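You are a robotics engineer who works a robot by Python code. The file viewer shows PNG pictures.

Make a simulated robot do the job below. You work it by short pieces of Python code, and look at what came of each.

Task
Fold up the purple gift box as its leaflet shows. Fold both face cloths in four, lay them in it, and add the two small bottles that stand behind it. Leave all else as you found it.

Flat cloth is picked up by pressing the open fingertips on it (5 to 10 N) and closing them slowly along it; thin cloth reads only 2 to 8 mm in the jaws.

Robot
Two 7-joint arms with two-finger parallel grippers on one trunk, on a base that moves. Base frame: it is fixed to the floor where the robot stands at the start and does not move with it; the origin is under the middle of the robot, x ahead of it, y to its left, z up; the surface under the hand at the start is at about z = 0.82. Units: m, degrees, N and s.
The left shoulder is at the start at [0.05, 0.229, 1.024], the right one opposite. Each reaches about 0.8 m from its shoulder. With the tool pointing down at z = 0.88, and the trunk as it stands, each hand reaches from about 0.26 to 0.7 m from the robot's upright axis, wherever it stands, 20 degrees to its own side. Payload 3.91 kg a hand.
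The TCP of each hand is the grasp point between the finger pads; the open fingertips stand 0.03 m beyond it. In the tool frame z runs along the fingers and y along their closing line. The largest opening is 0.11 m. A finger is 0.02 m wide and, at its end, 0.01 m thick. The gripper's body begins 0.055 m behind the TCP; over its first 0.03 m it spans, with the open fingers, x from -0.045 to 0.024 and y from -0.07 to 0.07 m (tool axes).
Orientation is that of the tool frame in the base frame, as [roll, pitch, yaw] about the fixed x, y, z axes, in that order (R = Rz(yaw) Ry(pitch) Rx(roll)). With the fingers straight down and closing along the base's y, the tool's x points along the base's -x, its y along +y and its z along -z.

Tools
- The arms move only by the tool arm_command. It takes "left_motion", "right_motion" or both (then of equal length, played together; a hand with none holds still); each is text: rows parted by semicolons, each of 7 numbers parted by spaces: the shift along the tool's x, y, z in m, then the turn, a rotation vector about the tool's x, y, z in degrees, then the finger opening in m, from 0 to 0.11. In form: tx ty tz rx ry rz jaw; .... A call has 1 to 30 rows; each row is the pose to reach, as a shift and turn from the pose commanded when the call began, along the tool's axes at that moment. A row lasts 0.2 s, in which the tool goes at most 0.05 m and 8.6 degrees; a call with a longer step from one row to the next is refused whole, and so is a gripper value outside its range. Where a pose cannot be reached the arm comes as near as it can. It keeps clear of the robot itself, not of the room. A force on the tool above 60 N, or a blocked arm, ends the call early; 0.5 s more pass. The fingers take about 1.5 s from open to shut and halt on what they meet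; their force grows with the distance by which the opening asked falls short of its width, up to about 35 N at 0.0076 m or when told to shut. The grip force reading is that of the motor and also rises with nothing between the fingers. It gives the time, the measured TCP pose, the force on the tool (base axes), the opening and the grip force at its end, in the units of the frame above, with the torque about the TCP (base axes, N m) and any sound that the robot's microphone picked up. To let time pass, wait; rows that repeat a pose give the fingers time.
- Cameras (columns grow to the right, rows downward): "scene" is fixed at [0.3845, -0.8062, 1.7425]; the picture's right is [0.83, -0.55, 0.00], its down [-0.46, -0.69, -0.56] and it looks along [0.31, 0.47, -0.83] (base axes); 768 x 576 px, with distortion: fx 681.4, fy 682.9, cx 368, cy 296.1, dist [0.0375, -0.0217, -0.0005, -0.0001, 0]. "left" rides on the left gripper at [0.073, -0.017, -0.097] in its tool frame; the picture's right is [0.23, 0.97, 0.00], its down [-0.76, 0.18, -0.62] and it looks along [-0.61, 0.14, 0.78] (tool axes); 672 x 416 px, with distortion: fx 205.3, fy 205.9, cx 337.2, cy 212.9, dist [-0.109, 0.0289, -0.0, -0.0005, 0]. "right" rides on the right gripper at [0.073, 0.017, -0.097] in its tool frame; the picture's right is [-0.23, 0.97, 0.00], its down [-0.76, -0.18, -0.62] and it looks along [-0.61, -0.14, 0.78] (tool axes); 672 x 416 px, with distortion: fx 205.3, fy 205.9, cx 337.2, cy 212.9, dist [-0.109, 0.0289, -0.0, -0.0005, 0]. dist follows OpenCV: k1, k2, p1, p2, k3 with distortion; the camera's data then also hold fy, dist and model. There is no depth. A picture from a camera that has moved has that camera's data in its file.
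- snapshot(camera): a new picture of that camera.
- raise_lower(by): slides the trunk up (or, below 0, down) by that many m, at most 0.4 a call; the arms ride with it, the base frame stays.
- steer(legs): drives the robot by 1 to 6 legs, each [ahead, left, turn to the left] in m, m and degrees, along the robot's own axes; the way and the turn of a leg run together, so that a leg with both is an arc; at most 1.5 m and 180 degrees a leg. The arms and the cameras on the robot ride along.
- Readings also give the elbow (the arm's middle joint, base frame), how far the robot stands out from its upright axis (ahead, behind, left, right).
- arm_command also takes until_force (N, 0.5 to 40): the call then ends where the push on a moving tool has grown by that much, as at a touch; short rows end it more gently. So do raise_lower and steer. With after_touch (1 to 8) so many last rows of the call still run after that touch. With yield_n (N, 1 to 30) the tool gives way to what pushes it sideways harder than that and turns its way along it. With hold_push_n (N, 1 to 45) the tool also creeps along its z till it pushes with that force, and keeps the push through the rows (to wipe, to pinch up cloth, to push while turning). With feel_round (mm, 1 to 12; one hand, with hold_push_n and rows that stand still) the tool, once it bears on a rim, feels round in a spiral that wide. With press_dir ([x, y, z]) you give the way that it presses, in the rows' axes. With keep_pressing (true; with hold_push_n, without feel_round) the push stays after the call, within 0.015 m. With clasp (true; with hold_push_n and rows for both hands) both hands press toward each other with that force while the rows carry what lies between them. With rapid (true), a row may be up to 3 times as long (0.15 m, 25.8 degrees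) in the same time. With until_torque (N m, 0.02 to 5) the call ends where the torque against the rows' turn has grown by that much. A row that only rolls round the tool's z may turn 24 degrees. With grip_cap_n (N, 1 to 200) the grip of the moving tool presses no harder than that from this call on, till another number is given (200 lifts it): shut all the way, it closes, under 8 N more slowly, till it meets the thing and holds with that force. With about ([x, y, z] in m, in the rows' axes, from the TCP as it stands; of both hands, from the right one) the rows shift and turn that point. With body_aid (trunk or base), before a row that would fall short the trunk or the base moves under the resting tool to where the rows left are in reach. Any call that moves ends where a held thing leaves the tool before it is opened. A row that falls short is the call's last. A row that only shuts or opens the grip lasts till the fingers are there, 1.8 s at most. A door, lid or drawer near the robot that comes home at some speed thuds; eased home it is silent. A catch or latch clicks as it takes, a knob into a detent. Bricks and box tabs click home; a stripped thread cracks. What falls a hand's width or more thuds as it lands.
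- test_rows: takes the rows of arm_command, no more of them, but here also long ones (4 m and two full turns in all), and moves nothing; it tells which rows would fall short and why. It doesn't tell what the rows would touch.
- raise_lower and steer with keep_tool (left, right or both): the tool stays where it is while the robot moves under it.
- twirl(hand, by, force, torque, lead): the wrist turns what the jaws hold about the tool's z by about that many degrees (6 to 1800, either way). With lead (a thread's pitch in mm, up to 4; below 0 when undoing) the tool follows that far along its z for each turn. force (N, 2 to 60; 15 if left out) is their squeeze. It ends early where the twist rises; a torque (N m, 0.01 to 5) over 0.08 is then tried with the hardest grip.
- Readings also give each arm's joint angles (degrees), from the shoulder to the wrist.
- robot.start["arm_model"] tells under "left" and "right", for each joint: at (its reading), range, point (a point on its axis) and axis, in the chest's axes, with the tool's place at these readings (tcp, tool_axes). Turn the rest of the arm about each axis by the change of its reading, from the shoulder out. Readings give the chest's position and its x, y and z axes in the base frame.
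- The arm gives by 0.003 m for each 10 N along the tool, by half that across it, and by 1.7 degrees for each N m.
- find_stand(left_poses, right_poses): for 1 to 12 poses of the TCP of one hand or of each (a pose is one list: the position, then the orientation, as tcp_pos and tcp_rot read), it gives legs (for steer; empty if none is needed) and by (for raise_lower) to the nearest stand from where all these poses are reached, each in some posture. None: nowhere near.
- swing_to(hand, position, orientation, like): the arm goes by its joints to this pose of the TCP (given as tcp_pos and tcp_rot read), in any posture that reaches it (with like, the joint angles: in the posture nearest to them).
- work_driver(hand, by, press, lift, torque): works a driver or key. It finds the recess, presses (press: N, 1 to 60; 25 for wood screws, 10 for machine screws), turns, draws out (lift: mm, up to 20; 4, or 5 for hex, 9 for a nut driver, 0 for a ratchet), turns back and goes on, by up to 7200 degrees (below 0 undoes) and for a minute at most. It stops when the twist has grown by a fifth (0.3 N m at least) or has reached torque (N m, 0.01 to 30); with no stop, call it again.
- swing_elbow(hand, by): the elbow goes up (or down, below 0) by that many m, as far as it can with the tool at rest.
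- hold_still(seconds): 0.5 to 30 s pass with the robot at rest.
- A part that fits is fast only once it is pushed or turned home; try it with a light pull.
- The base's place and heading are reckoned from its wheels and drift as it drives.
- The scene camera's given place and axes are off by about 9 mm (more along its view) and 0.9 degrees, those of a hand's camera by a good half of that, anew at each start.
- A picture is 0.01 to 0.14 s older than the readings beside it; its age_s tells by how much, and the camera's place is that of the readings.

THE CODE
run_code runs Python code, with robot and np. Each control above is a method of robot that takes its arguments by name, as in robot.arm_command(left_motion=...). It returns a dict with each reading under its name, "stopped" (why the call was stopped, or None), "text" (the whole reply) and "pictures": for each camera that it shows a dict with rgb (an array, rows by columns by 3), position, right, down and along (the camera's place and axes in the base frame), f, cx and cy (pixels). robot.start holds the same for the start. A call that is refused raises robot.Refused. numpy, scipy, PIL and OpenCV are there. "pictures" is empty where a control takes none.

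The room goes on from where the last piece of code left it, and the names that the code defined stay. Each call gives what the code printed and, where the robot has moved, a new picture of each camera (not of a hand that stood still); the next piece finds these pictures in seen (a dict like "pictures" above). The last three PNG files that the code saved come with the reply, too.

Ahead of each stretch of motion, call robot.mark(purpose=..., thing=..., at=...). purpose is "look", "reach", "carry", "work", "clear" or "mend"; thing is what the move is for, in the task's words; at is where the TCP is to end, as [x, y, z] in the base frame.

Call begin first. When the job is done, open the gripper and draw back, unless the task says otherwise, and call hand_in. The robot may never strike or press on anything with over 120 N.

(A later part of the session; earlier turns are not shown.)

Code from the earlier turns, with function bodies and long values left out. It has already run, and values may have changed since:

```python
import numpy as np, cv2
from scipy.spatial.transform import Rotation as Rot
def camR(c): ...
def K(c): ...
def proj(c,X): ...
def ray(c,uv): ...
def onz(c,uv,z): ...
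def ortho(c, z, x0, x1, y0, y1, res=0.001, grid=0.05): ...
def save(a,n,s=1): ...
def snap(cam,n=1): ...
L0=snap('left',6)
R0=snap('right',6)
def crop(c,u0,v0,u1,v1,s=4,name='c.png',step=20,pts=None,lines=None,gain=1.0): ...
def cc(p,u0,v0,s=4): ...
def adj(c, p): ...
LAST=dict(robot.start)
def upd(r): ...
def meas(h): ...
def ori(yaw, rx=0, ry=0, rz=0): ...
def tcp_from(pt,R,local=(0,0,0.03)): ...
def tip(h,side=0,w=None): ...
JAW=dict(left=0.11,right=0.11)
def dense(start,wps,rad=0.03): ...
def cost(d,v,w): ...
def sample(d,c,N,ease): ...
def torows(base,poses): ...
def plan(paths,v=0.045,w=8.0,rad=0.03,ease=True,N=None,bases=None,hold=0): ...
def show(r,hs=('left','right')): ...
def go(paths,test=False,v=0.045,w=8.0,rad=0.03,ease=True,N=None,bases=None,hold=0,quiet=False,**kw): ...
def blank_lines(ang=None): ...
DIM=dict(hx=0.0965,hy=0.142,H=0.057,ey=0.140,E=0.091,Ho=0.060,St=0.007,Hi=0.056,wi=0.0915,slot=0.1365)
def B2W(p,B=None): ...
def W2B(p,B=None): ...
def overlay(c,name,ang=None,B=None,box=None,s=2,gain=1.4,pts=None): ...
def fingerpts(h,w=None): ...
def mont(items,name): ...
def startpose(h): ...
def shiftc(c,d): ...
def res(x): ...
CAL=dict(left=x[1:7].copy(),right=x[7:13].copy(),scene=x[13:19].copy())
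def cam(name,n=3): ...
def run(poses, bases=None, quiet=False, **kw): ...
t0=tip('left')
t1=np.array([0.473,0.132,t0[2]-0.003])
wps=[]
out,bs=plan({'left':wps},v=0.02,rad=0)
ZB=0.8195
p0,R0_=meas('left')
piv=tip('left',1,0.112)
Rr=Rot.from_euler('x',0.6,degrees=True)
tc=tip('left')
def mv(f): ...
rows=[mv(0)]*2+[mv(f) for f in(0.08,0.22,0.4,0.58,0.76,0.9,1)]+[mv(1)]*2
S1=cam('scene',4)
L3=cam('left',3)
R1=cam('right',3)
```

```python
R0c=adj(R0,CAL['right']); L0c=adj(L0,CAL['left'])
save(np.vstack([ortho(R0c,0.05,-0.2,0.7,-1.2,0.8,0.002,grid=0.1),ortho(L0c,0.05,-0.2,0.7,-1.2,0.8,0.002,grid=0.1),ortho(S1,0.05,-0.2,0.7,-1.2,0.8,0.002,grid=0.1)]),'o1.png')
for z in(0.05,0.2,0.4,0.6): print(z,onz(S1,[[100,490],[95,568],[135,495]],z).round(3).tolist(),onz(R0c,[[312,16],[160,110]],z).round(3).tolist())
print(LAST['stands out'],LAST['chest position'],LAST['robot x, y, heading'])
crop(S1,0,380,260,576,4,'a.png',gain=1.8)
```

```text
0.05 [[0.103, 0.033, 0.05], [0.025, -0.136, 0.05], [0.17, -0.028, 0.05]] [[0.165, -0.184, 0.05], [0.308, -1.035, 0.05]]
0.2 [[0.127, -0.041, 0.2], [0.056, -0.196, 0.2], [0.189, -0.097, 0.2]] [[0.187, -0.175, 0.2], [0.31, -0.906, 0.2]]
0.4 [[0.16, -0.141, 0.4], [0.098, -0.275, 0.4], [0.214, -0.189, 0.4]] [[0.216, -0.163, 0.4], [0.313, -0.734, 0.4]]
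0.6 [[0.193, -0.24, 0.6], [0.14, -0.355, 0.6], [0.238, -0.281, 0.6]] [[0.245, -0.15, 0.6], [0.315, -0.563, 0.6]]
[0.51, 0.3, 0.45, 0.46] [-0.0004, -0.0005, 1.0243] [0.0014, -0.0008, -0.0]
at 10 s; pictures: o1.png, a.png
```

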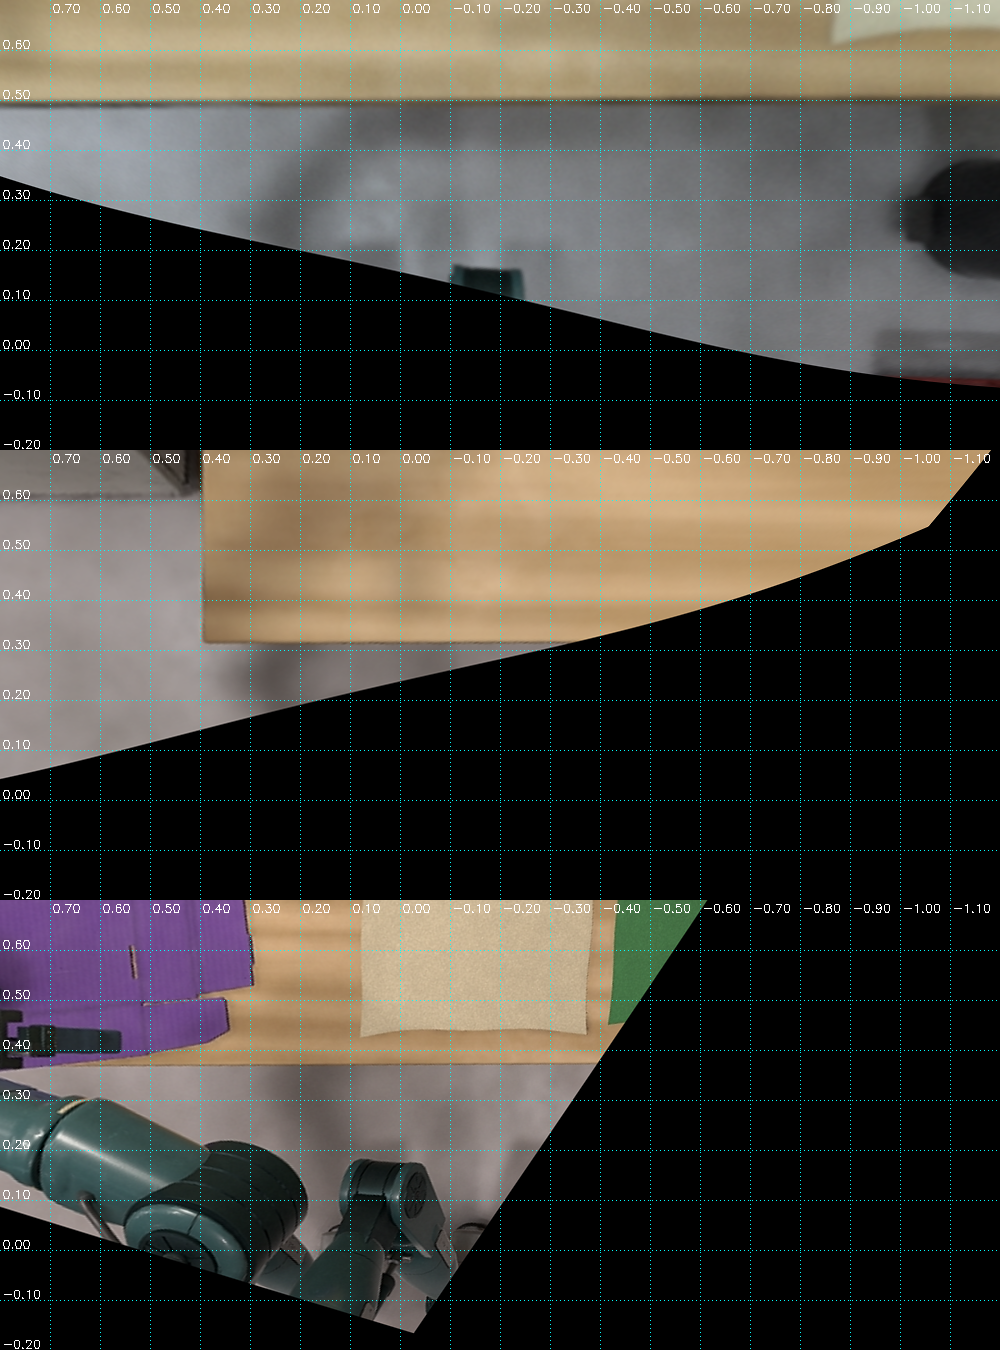

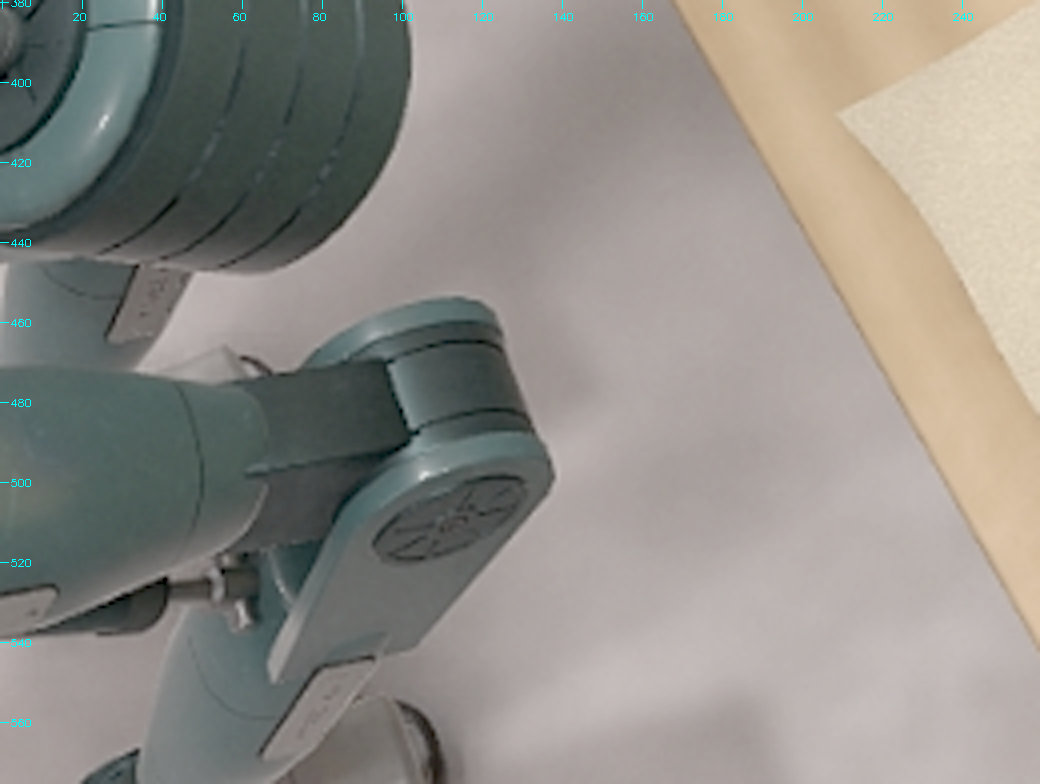

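```python
BOX=[0.523,0.0645,6.3]
def cmdbase(h):
    # estimate of the commanded pose under load
    p,R=meas(h); F=np.array(LAST[h+'_wrist_force']); M=np.array(LAST[h+'_moment'])
    f=R.inv().apply(F); d=R.apply(f*np.array([0.00015,0.00015,0.0003]))
    return p-d, Rot.from_rotvec(-np.radians(1.7)*M)*R
Rh=ori(180,rx=0.3,rz=BOX[2]); th=B2W([0,0.072,0])
robot.mark(purpose='mend',thing='purple gift box',at=[float(v) for v in tcp_from(th,Rh)])
t0=tip('left'); p0,R0_=meas('left')
r=go({'left':[(p0+[0,0,0.008],R0_,0.10),(tcp_from([th[0]-0.06,th[1],ZB+0.016],Rh),Rh,0.10)]},bases={'left':cmdbase('left')},rad=0.005)
r=upd(robot.steer(legs=[[0.06,0,0]])); show(r); print(LAST['robot x, y, heading'],LAST['chest position'])
Rw=ori(90,ry=-2.5,rz=BOX[2]); YW=-0.105
e=B2W([-0.153-0.008,YW,0.012])
pw=tcp_from(e,Rw,(0,-0.055,0.03))
go({'right':[(pw+[0,-0.02,0.05],Rw,0.11),(pw,Rw,0.11)]},test=True)
```

```text
t 11.3 stopped: None
left [0.4532 0.1368 0.8619] [ 179.2   -0.7 -173.8] F [-0.1 -0.2  0.1] M [ 0.03 -0.02  0.  ] w 0.1015 g 0.0 q [ 113.   33. -114.  101.  -73.   77. -112.]
  | left joints allow a turn about the tool's z of: [60.0, -300.0]
t 12.5 stopped: None
left [0.5121 0.1362 0.8615] [ 179.2   -0.7 -174. ] F [ 0.2 -0.1  0.1] M [0.02 0.01 0.  ] w 0.1015 g 0.0 q [ 113.   33. -114.  101.  -73.   76. -112.]
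right [ 0.4524 -0.1402  1.0212] [-1.795e+02  1.000e-01 -1.798e+02] F [0.1 0.  0.1] M [-0.01  0.01  0.01] w 0.11 g 0.1 q [ 122.   38.  -95.  105.  -62.   99. -112.]
[0.0586, 0.0001, -0.1] [0.0588, -0.0002, 1.0242]
13 rows: every row is in reach
at 13 s; pictures: scene, right, left
```

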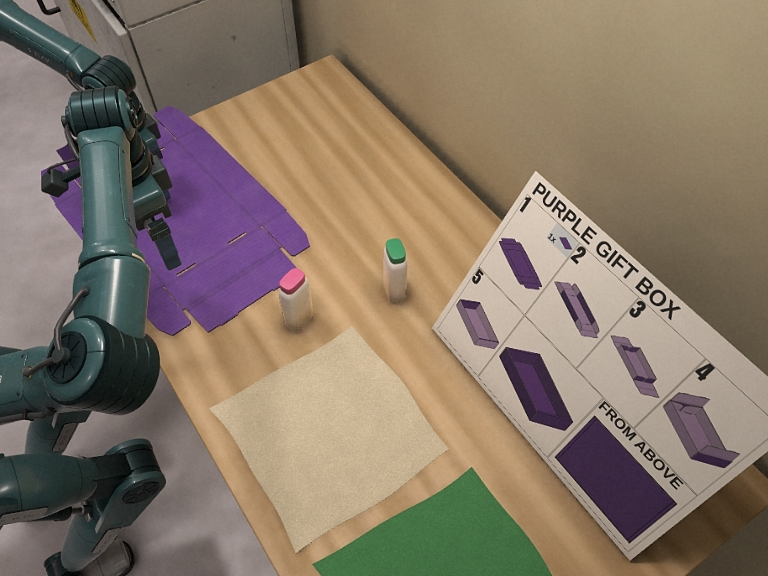

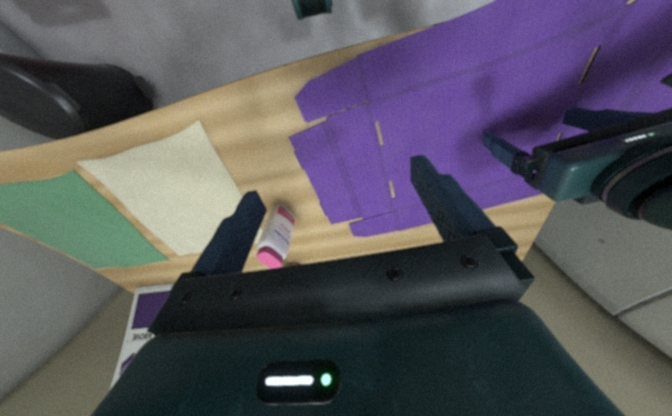

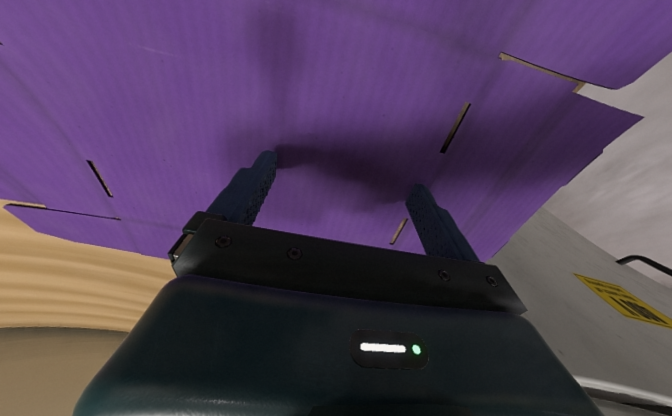

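```python
Rh=ori(180,rx=0.25,rz=BOX[2]); th=B2W([0,0.072,0.003])
robot.mark(purpose='reach',thing='purple gift box',at=[float(v) for v in pw])
r=go({'right':[(pw+[0,-0.025,0.05],Rw,0.11),(pw,Rw,0.11)],'left':[(tcp_from(th,Rh),Rh,0.10)]})
p0,R0_=meas('left')
r=run({'left':[(p0,R0_,0.10)]*4},hold_push_n=22,press=[0,0,-1],keep_pressing=True)
R2=cam('right',4)
overlay(R2,'a.png',pts=proj(R2,fingerpts('right')))
save(ortho(R2,0.818,0.3,0.7,-0.25,0.1,0.0004,grid=0.02),'o1.png')
print(tip('right',-1),W2B(tip('right',-1)))
```

```text
t 15.6 stopped: None
right [ 0.4276 -0.051   0.8635] [177.4   0.2  96.4] F [ 0.  -0.4  0.2] M [0.05 0.02 0.01] w 0.11 g 0.1 q [ 117.   23. -113.  116.  -74.   69.  -11.]
left [0.5151 0.1355 0.8529] [ 1.798e+02  1.000e-01 -1.735e+02] F [-0.1  0.1  0. ] M [ 0.   -0.01  0.  ] w 0.1015 g 0.0 q [ 112.   33. -115.  102.  -74.   75. -111.]
  | left joints allow a turn about the tool's z of: [60.0, -300.0] | right joints allow a turn about the tool's z of: [210.0, -160.0]
t 16.5 stopped: None
left [0.515  0.1359 0.8505] [ 179.7    0.3 -173.5] F [-2.5  3.2 23.7] M [ 0.22  0.25 -0.04] w 0.1015 g 0.0 q [ 111.   33. -115.  101.  -75.   75. -111.]
  | left joints allow a turn about the tool's z of: [60.0, -290.0]
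[ 0.37358131 -0.05740947  0.83164913] [-0.16189399 -0.10477689  0.01214913]
at 17 s; pictures: scene, right, left, a.png, o1.png
```

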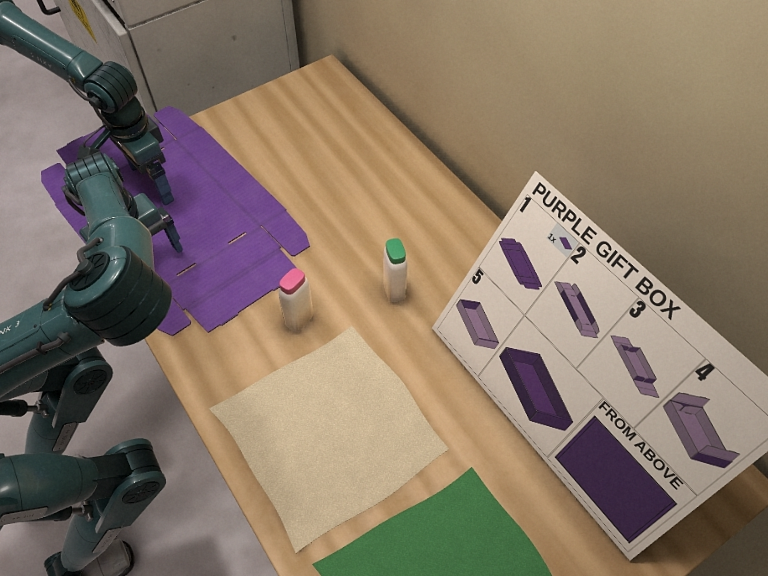

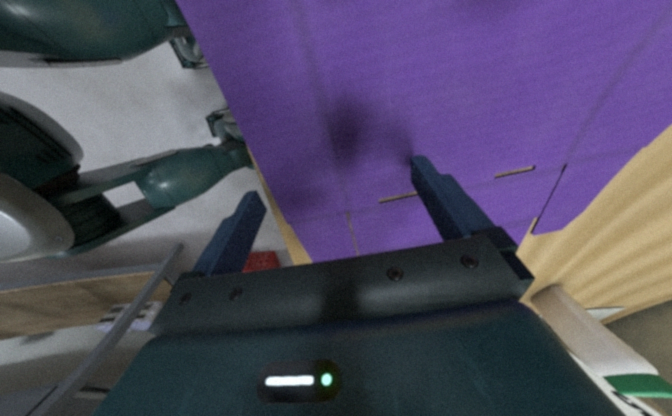

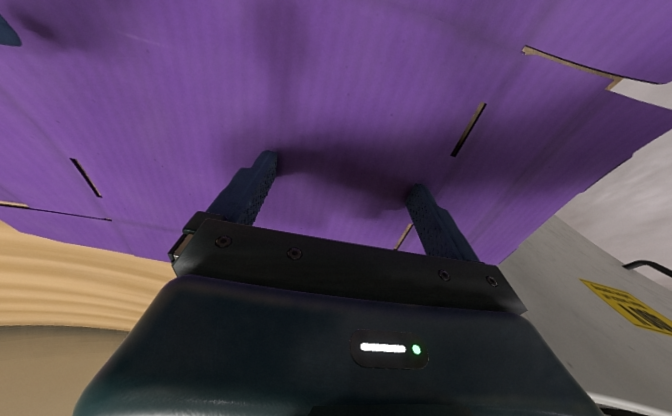

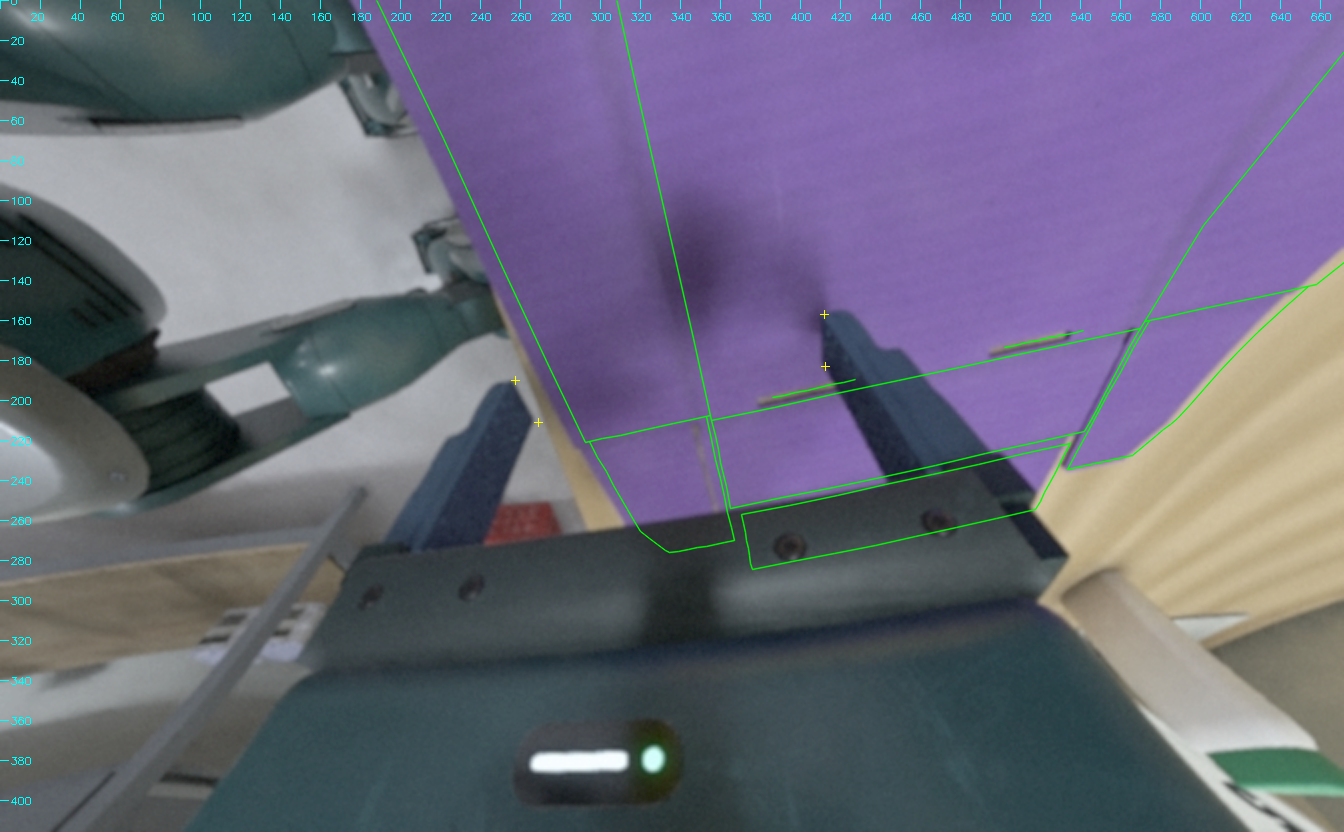

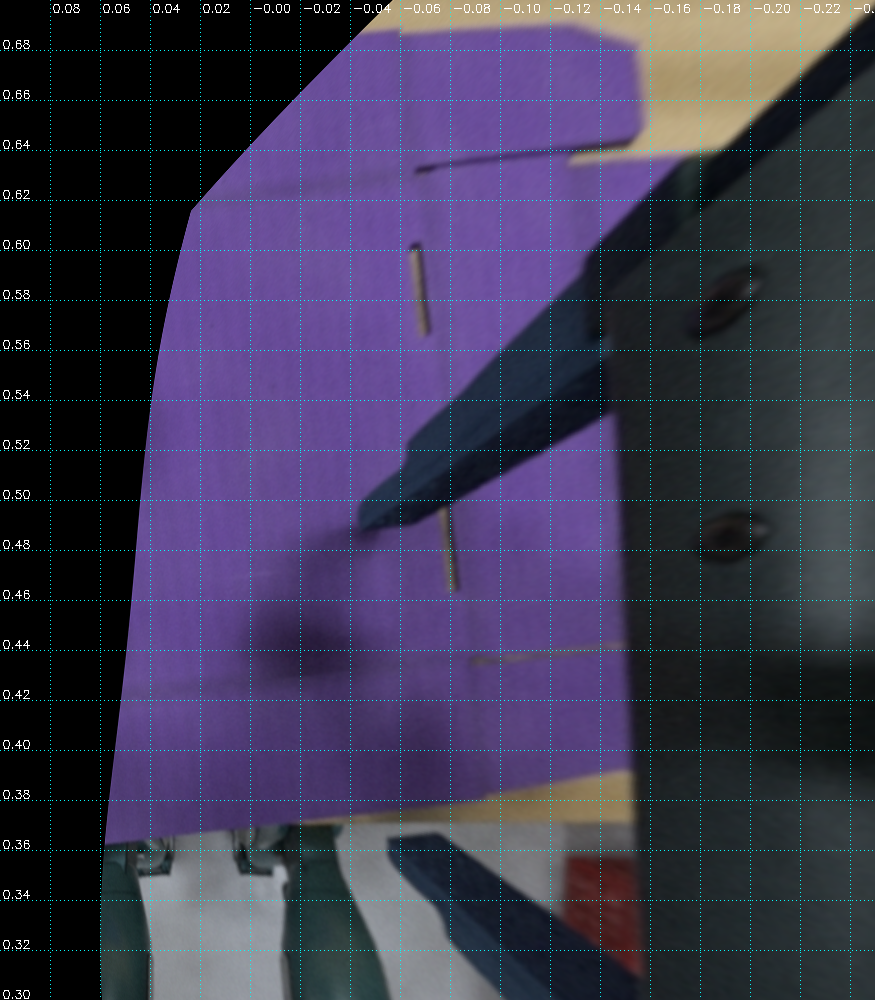

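```python
BOX=[0.5195,0.0625,6.3]
def bdir(v): return Rot.from_euler('z',BOX[2],degrees=True).apply(v)
p0,R0_=meas('right')
rows=[(p0+[0,0,-d],R0_,0.11) for d in [0.004,0.008,0.010,0.011,0.012,0.013,0.014,0.015,0.016,0.017,0.018,0.019,0.020]]
r=run({'right':rows},until_force=2)
print(tip('right',-1),tip('right',1))
p0,R0_=meas('right')
rows=[(p0+bdir([d,0,0]),R0_,0.11) for d in np.arange(0.001,0.0101,0.001)]
r=run({'right':rows},until_force=3)
print(tip('right',-1),W2B(tip('right',-1)))
R2=cam('right',4)
crop(R2,200,130,340,260,7,'a.png',gain=1.6)
```

```text
t 18.8 stopped: stopped in row 9 (right hand): the force on the tool changed by as much as was asked; the commanded pose now lies on the row's line, as far along as the tool got
right [ 0.4265 -0.0515  0.8508] [1.773e+02 1.000e-01 9.650e+01] F [ 0.1  0.  -0.1] M [0.01 0.01 0.01] w 0.11 g 0.1 q [ 116.   22. -115.  116.  -76.   67.  -10.]
  | right joints allow a turn about the tool's z of: [210.0, -160.0] | stopped in row 9 (right hand): the force on the tool changed by as much as was asked; the commanded pose now lies on the row's line, as far along as the tool got
[ 0.37332475 -0.05761575  0.8182425 ] [ 0.48249531 -0.04516823  0.8234242 ]
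t 20.0 stopped: stopped in row 4 (right hand): the force on the tool changed by as much as was asked; the commanded pose now lies on the row's line, as far along as the tool got
right [ 0.4279 -0.051   0.8506] [1.774e+02 1.000e-01 9.650e+01] F [ 0.4 -0.1  1.2] M [0.   0.08 0.02] w 0.1098 g 0.0 q [ 116.   22. -115.  116.  -75.   67.  -11.]
  | right joints allow a turn about the tool's z of: [210.0, -160.0] | stopped in row 4 (right hand): the force on the tool changed by as much as was asked; the commanded pose now lies on the row's line, as far along as the tool got
[ 0.37476761 -0.05711069  0.8181405 ] [-0.15698374 -0.10300625 -0.0013595 ]
at 20 s; pictures: scene, right, a.png
```

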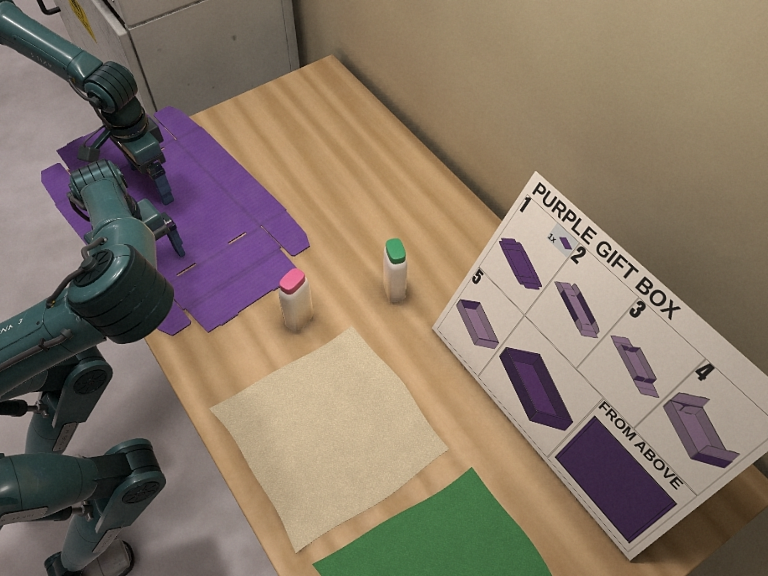

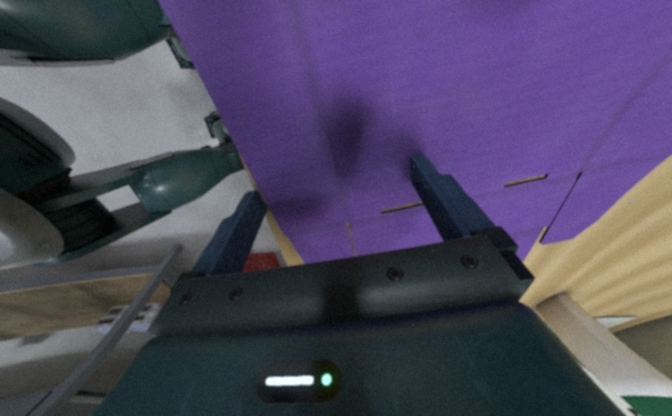

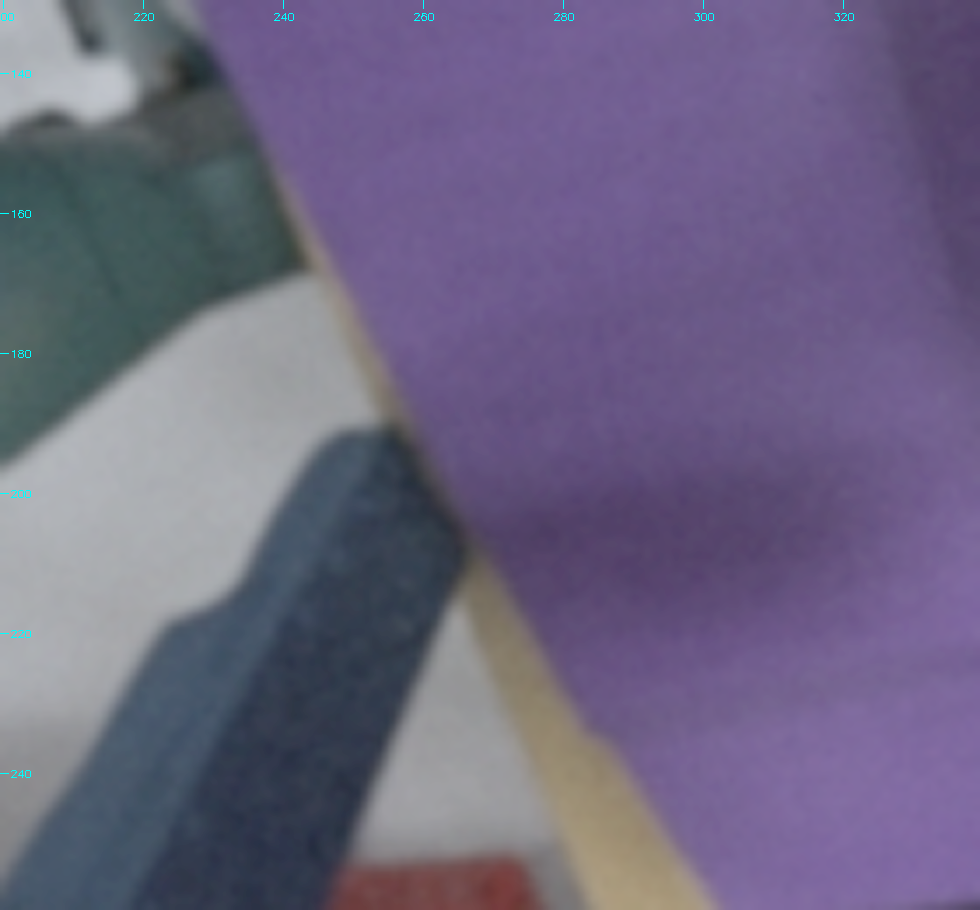

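```python
robot.mark(purpose='work',thing='near long wall of the gift box',at=[float(v) for v in meas('right')[0]])
p0,R0_=meas('right')
r=run({'right':[(p0,R0_,0.11)]*5},hold_push_n=6,press=bdir([1,0,0]))
show(r,('left',))
print(tip('right',-1),W2B(tip('right',-1)))
R2=cam('right',4)
crop(R2,200,130,340,260,7,'a.png',gain=1.6)
```

```text
t 21.2 stopped: None
right [ 0.4315 -0.0513  0.8505] [177.7   0.2  96.6] F [-4.8 -2.1 -0.6] M [-0.07  0.15  0.11] w 0.11 g 0.2 q [ 116.   22. -115.  114.  -75.   68.  -12.]
  | right joints allow a turn about the tool's z of: [210.0, -160.0]
t 21.2 stopped: None
left [0.5154 0.1358 0.8505] [ 179.7    0.3 -173.4] F [-1.1  2.9 21.9] M [0.28 0.22 0.06] w 0.1015 g 0.1 q [ 111.   33. -115.  101.  -75.   75. -111.]
  | right joints allow a turn about the tool's z of: [210.0, -160.0]
[ 0.3781174  -0.05758967  0.81831712] [-0.15370674 -0.10384992 -0.00118288]
at 21 s; pictures: scene, right, a.png
```

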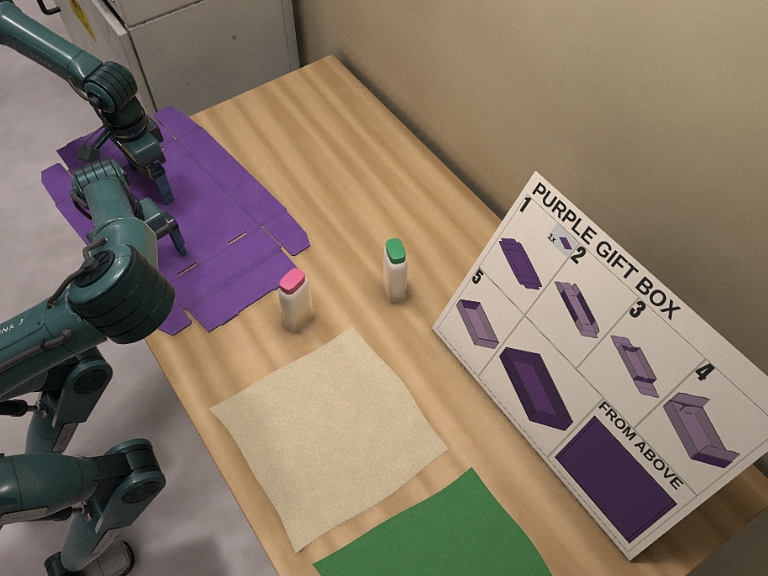

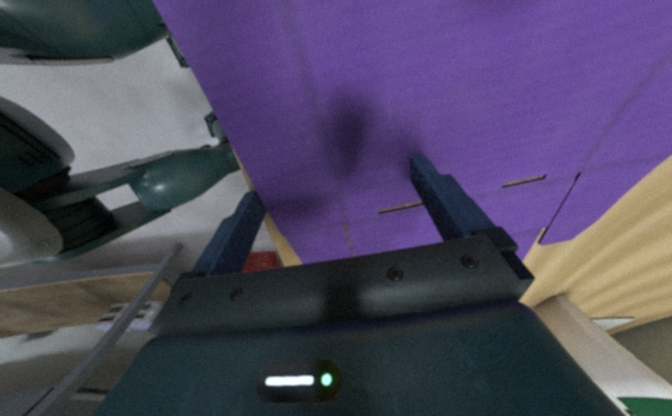

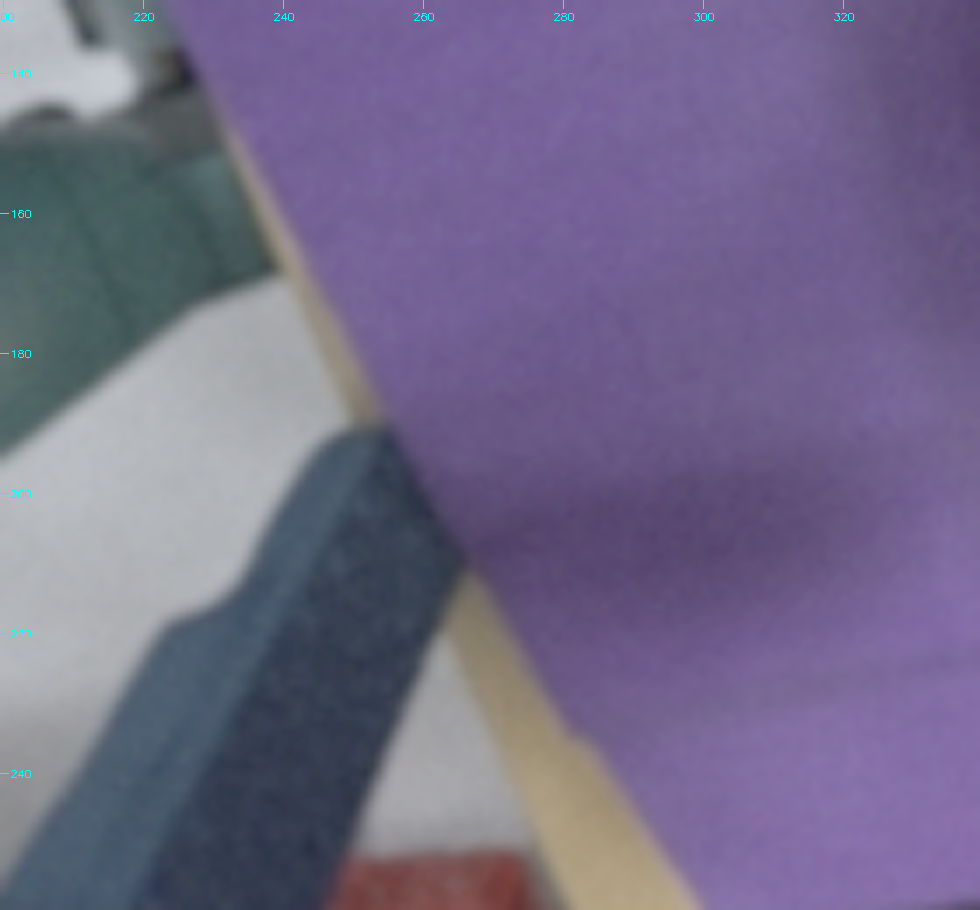

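```python
p0,R0_=meas('right'); H=0.057; pn0=p0.copy()
rows=[(p0+bdir([H*(1-np.cos(a)),0,H*np.sin(a)]),R0_,0.11) for a in np.radians([3,8,15,22,29,36,42])]
robot.mark(purpose='work',thing='near long wall of the gift box',at=[float(v) for v in rows[-1][0]])
r=run({'right':rows},hold_push_n=6,press=bdir([1,0,0]))
show(r,('left',))
print(W2B(tip('right',-1)))
R2=cam('right',3)
overlay(R2,'a.png',dict(near=42))
```

```text
t 23.0 stopped: None
right [ 0.4552 -0.0487  0.8889] [177.3   0.2  96.4] F [ 0.1 -0.2  0. ] M [0.02 0.01 0.  ] w 0.11 g 0.0 q [ 118.   22. -111.  109.  -70.   73.  -17.]
  | right joints allow a turn about the tool's z of: [220.0, -160.0]
t 23.0 stopped: None
left [0.5159 0.1356 0.8504] [ 179.7    0.3 -173.3] F [-1.2  2.4 22.1] M [0.22 0.21 0.08] w 0.1015 g 0.1 q [ 111.   33. -115.  101.  -75.   75. -111.]
  | right joints allow a turn about the tool's z of: [220.0, -160.0]
[-0.12963961 -0.10367961  0.03684265]
at 23 s; pictures: scene, right, a.png
```

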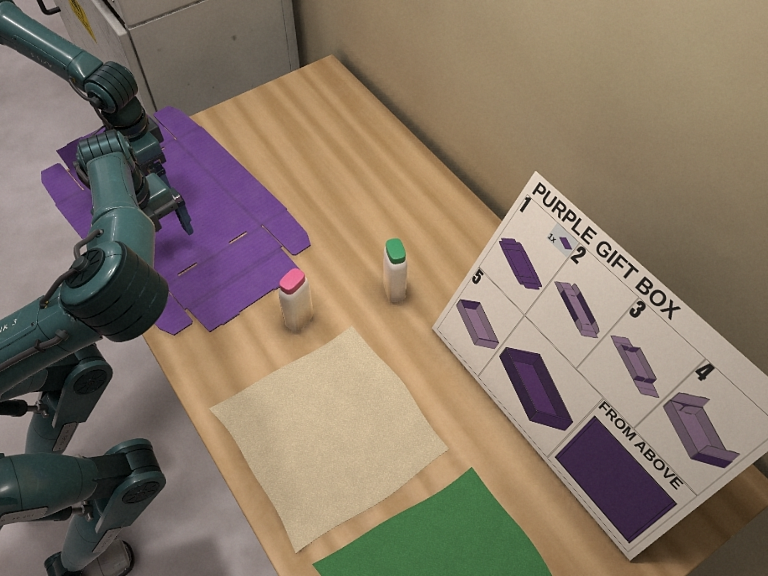

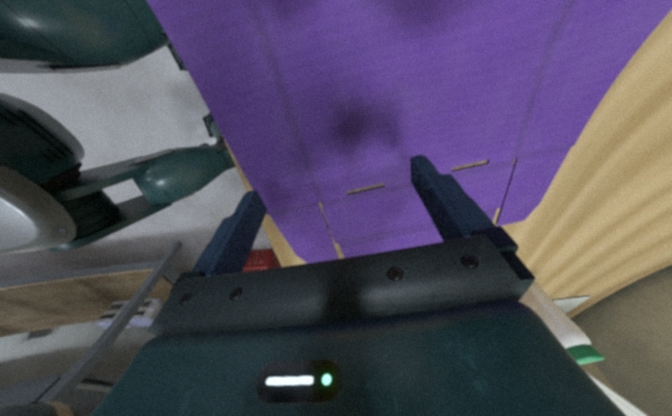

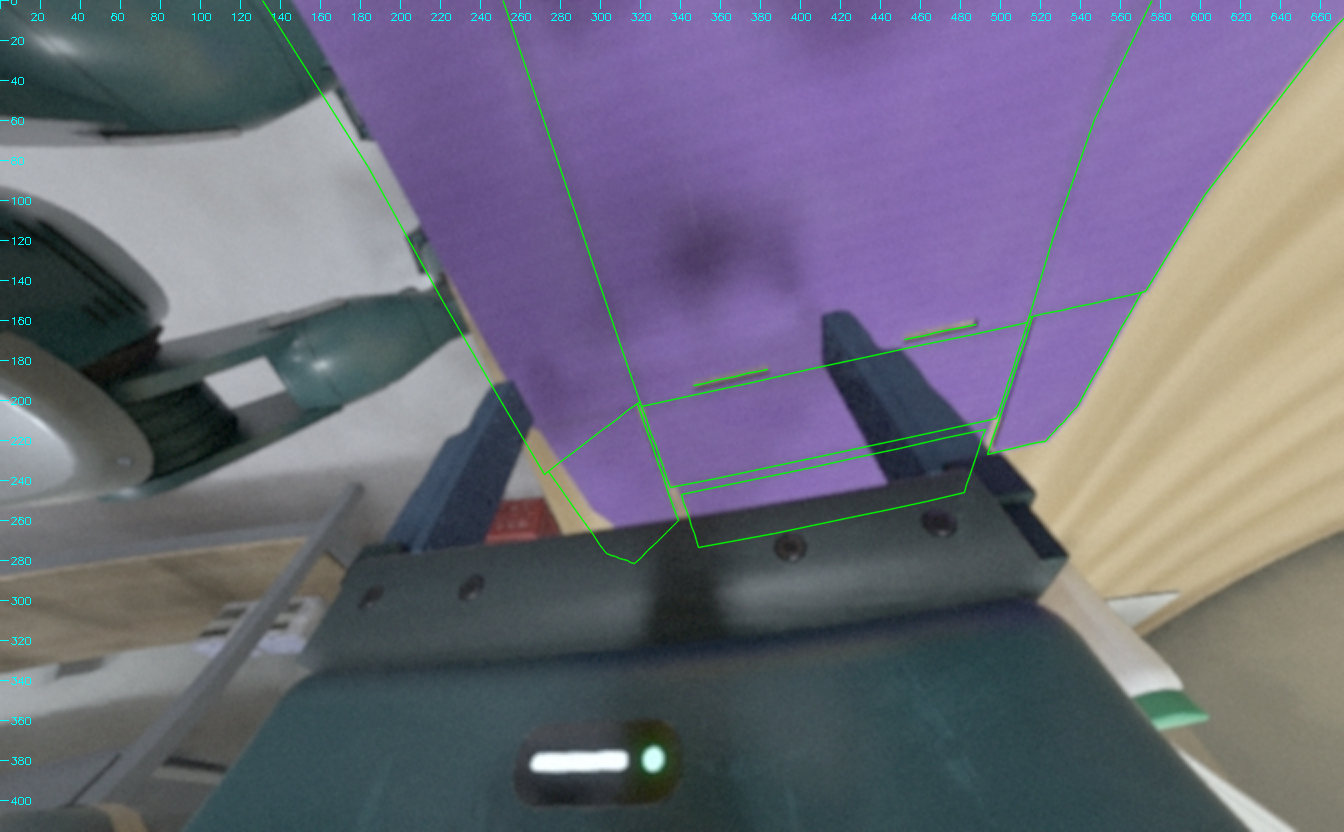

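```python
S1=cam('scene',4); L3=cam('left',3)
overlay(R2,'a.png')
overlay(S1,'b.png',box=(30,90,330,350),s=4)
crop(L3,0,0,672,260,2,'c.png',gain=1.4)
print(r['text'])
```

```text
t: 23.0
left_tcp_pos: [0.5159, 0.1356, 0.8504]
left_tcp_rot: [179.7, 0.3, -173.3]
left_wrist_force: [-1.2, 2.4, 22.1]
left_still pressing with: 22
left_moment: [0.22, 0.21, 0.08]
left_width: 0.1015
left_gripper_force: 0.1
left_joint angles: [111.3, 33.1, -114.9, 101.2, -74.9, 74.7, -111.0]
left_elbow: [0.3638, 0.382, 1.1149]
right_tcp_pos: [0.4552, -0.0487, 0.8889]
right_tcp_rot: [177.3, 0.2, 96.4]
right_wrist_force: [0.1, -0.2, 0.0]
right_moment: [0.02, 0.01, 0.0]
right_width: 0.11
right_gripper_force: 0.0
right_joint angles: [118.0, 22.1, -111.2, 108.9, -70.4, 72.7, -17.1]
right_elbow: [0.3722, -0.3291, 1.157]
right joints allow a turn about the tool's z of: [220.0, -160.0]
trunk travel left (down, up): [-0.245, 0.258]
robot x, y, heading: [0.059, 0.0001, -0.1]
stands out: [0.5, 0.3, 0.45, 0.39]
chest position: [0.0576, -0.0005, 1.0249]
chest axes: [[1.0, -0.0008, 0.0017], [0.0008, 1.0, 0.0003], [-0.0017, -0.0003, 1.0]]
at 23 s; pictures: a.png, b.png, c.png
```

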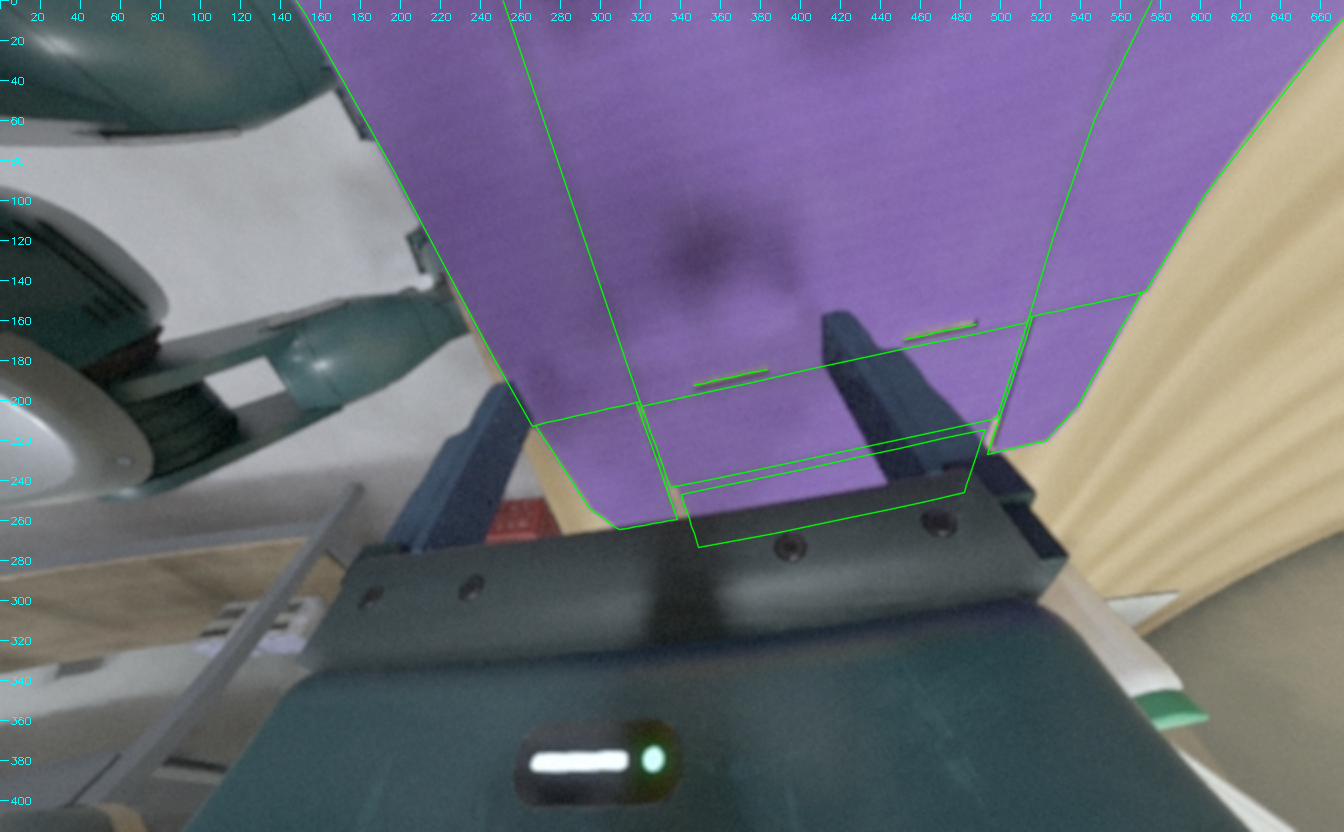

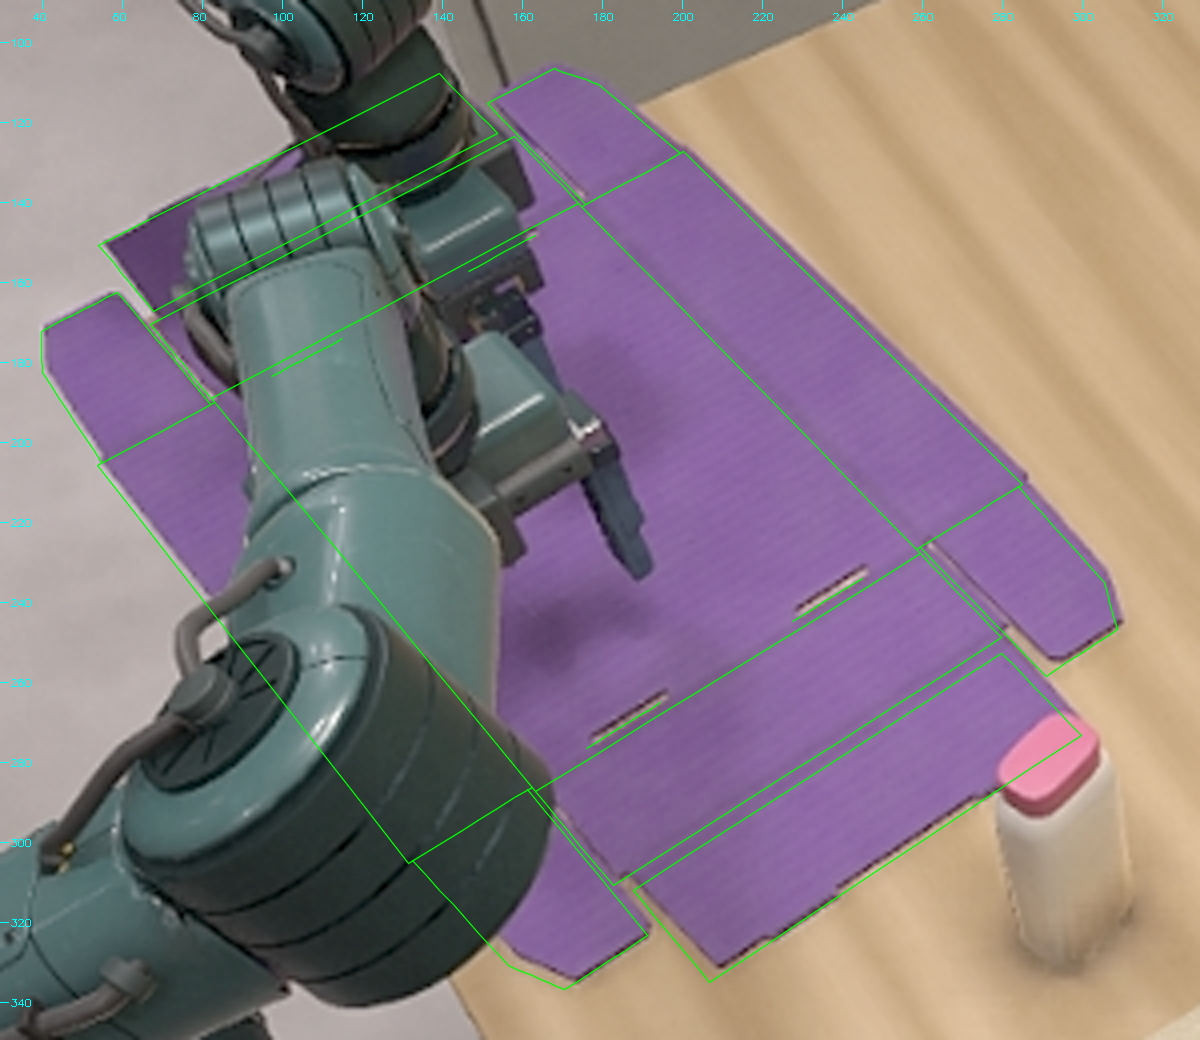

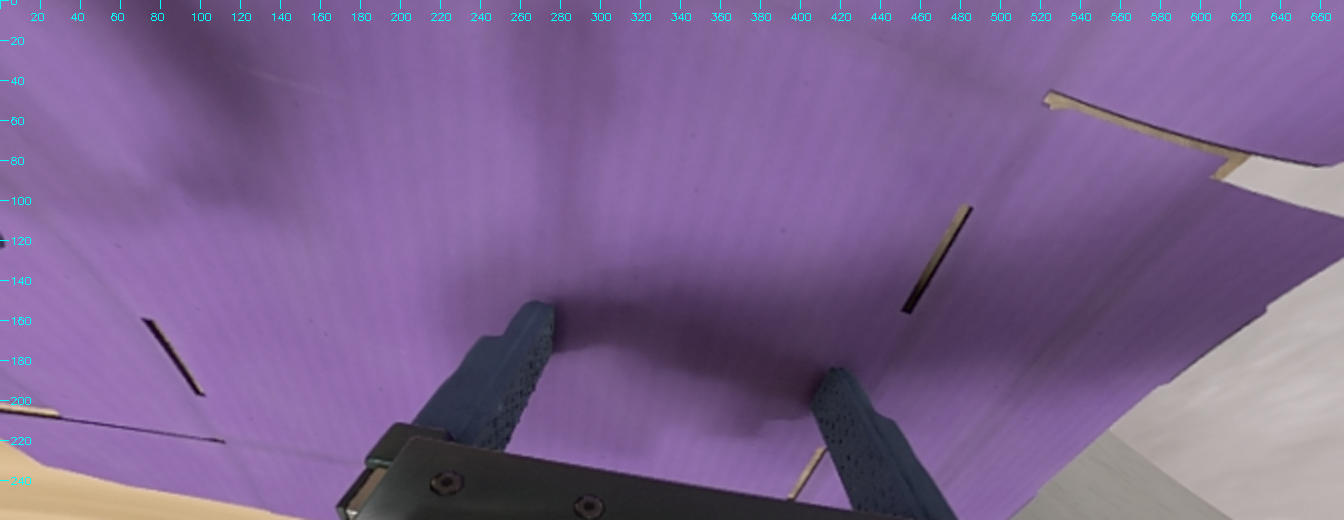

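```python
p0,R0_=meas('left')
rows=[(p0+[-d,0,0],R0_,0.10) for d in(0.003,0.009,0.016,0.021,0.023,0.023)]
robot.mark(purpose='mend',thing='purple gift box',at=[float(v) for v in rows[-1][0]])
r=run({'left':rows},hold_push_n=20,press=[0,0,-1],keep_pressing=True)
R2=cam('right',4)
save(ortho(R2,0.8195,0.3,0.7,-0.25,0.1,0.0004,grid=0.02),'o1.png')
```

```text
t 24.4 stopped: None
left [0.4968 0.135  0.8505] [ 179.7    1.  -173.6] F [ 7.2 -0.4 20.3] M [ 0.3   0.01 -0.07] w 0.1013 g 0.1 q [ 112.   35. -115.  106.  -76.   74. -108.]
  | left joints allow a turn about the tool's z of: [60.0, -290.0]
at 24 s; pictures: scene, left, o1.png
```

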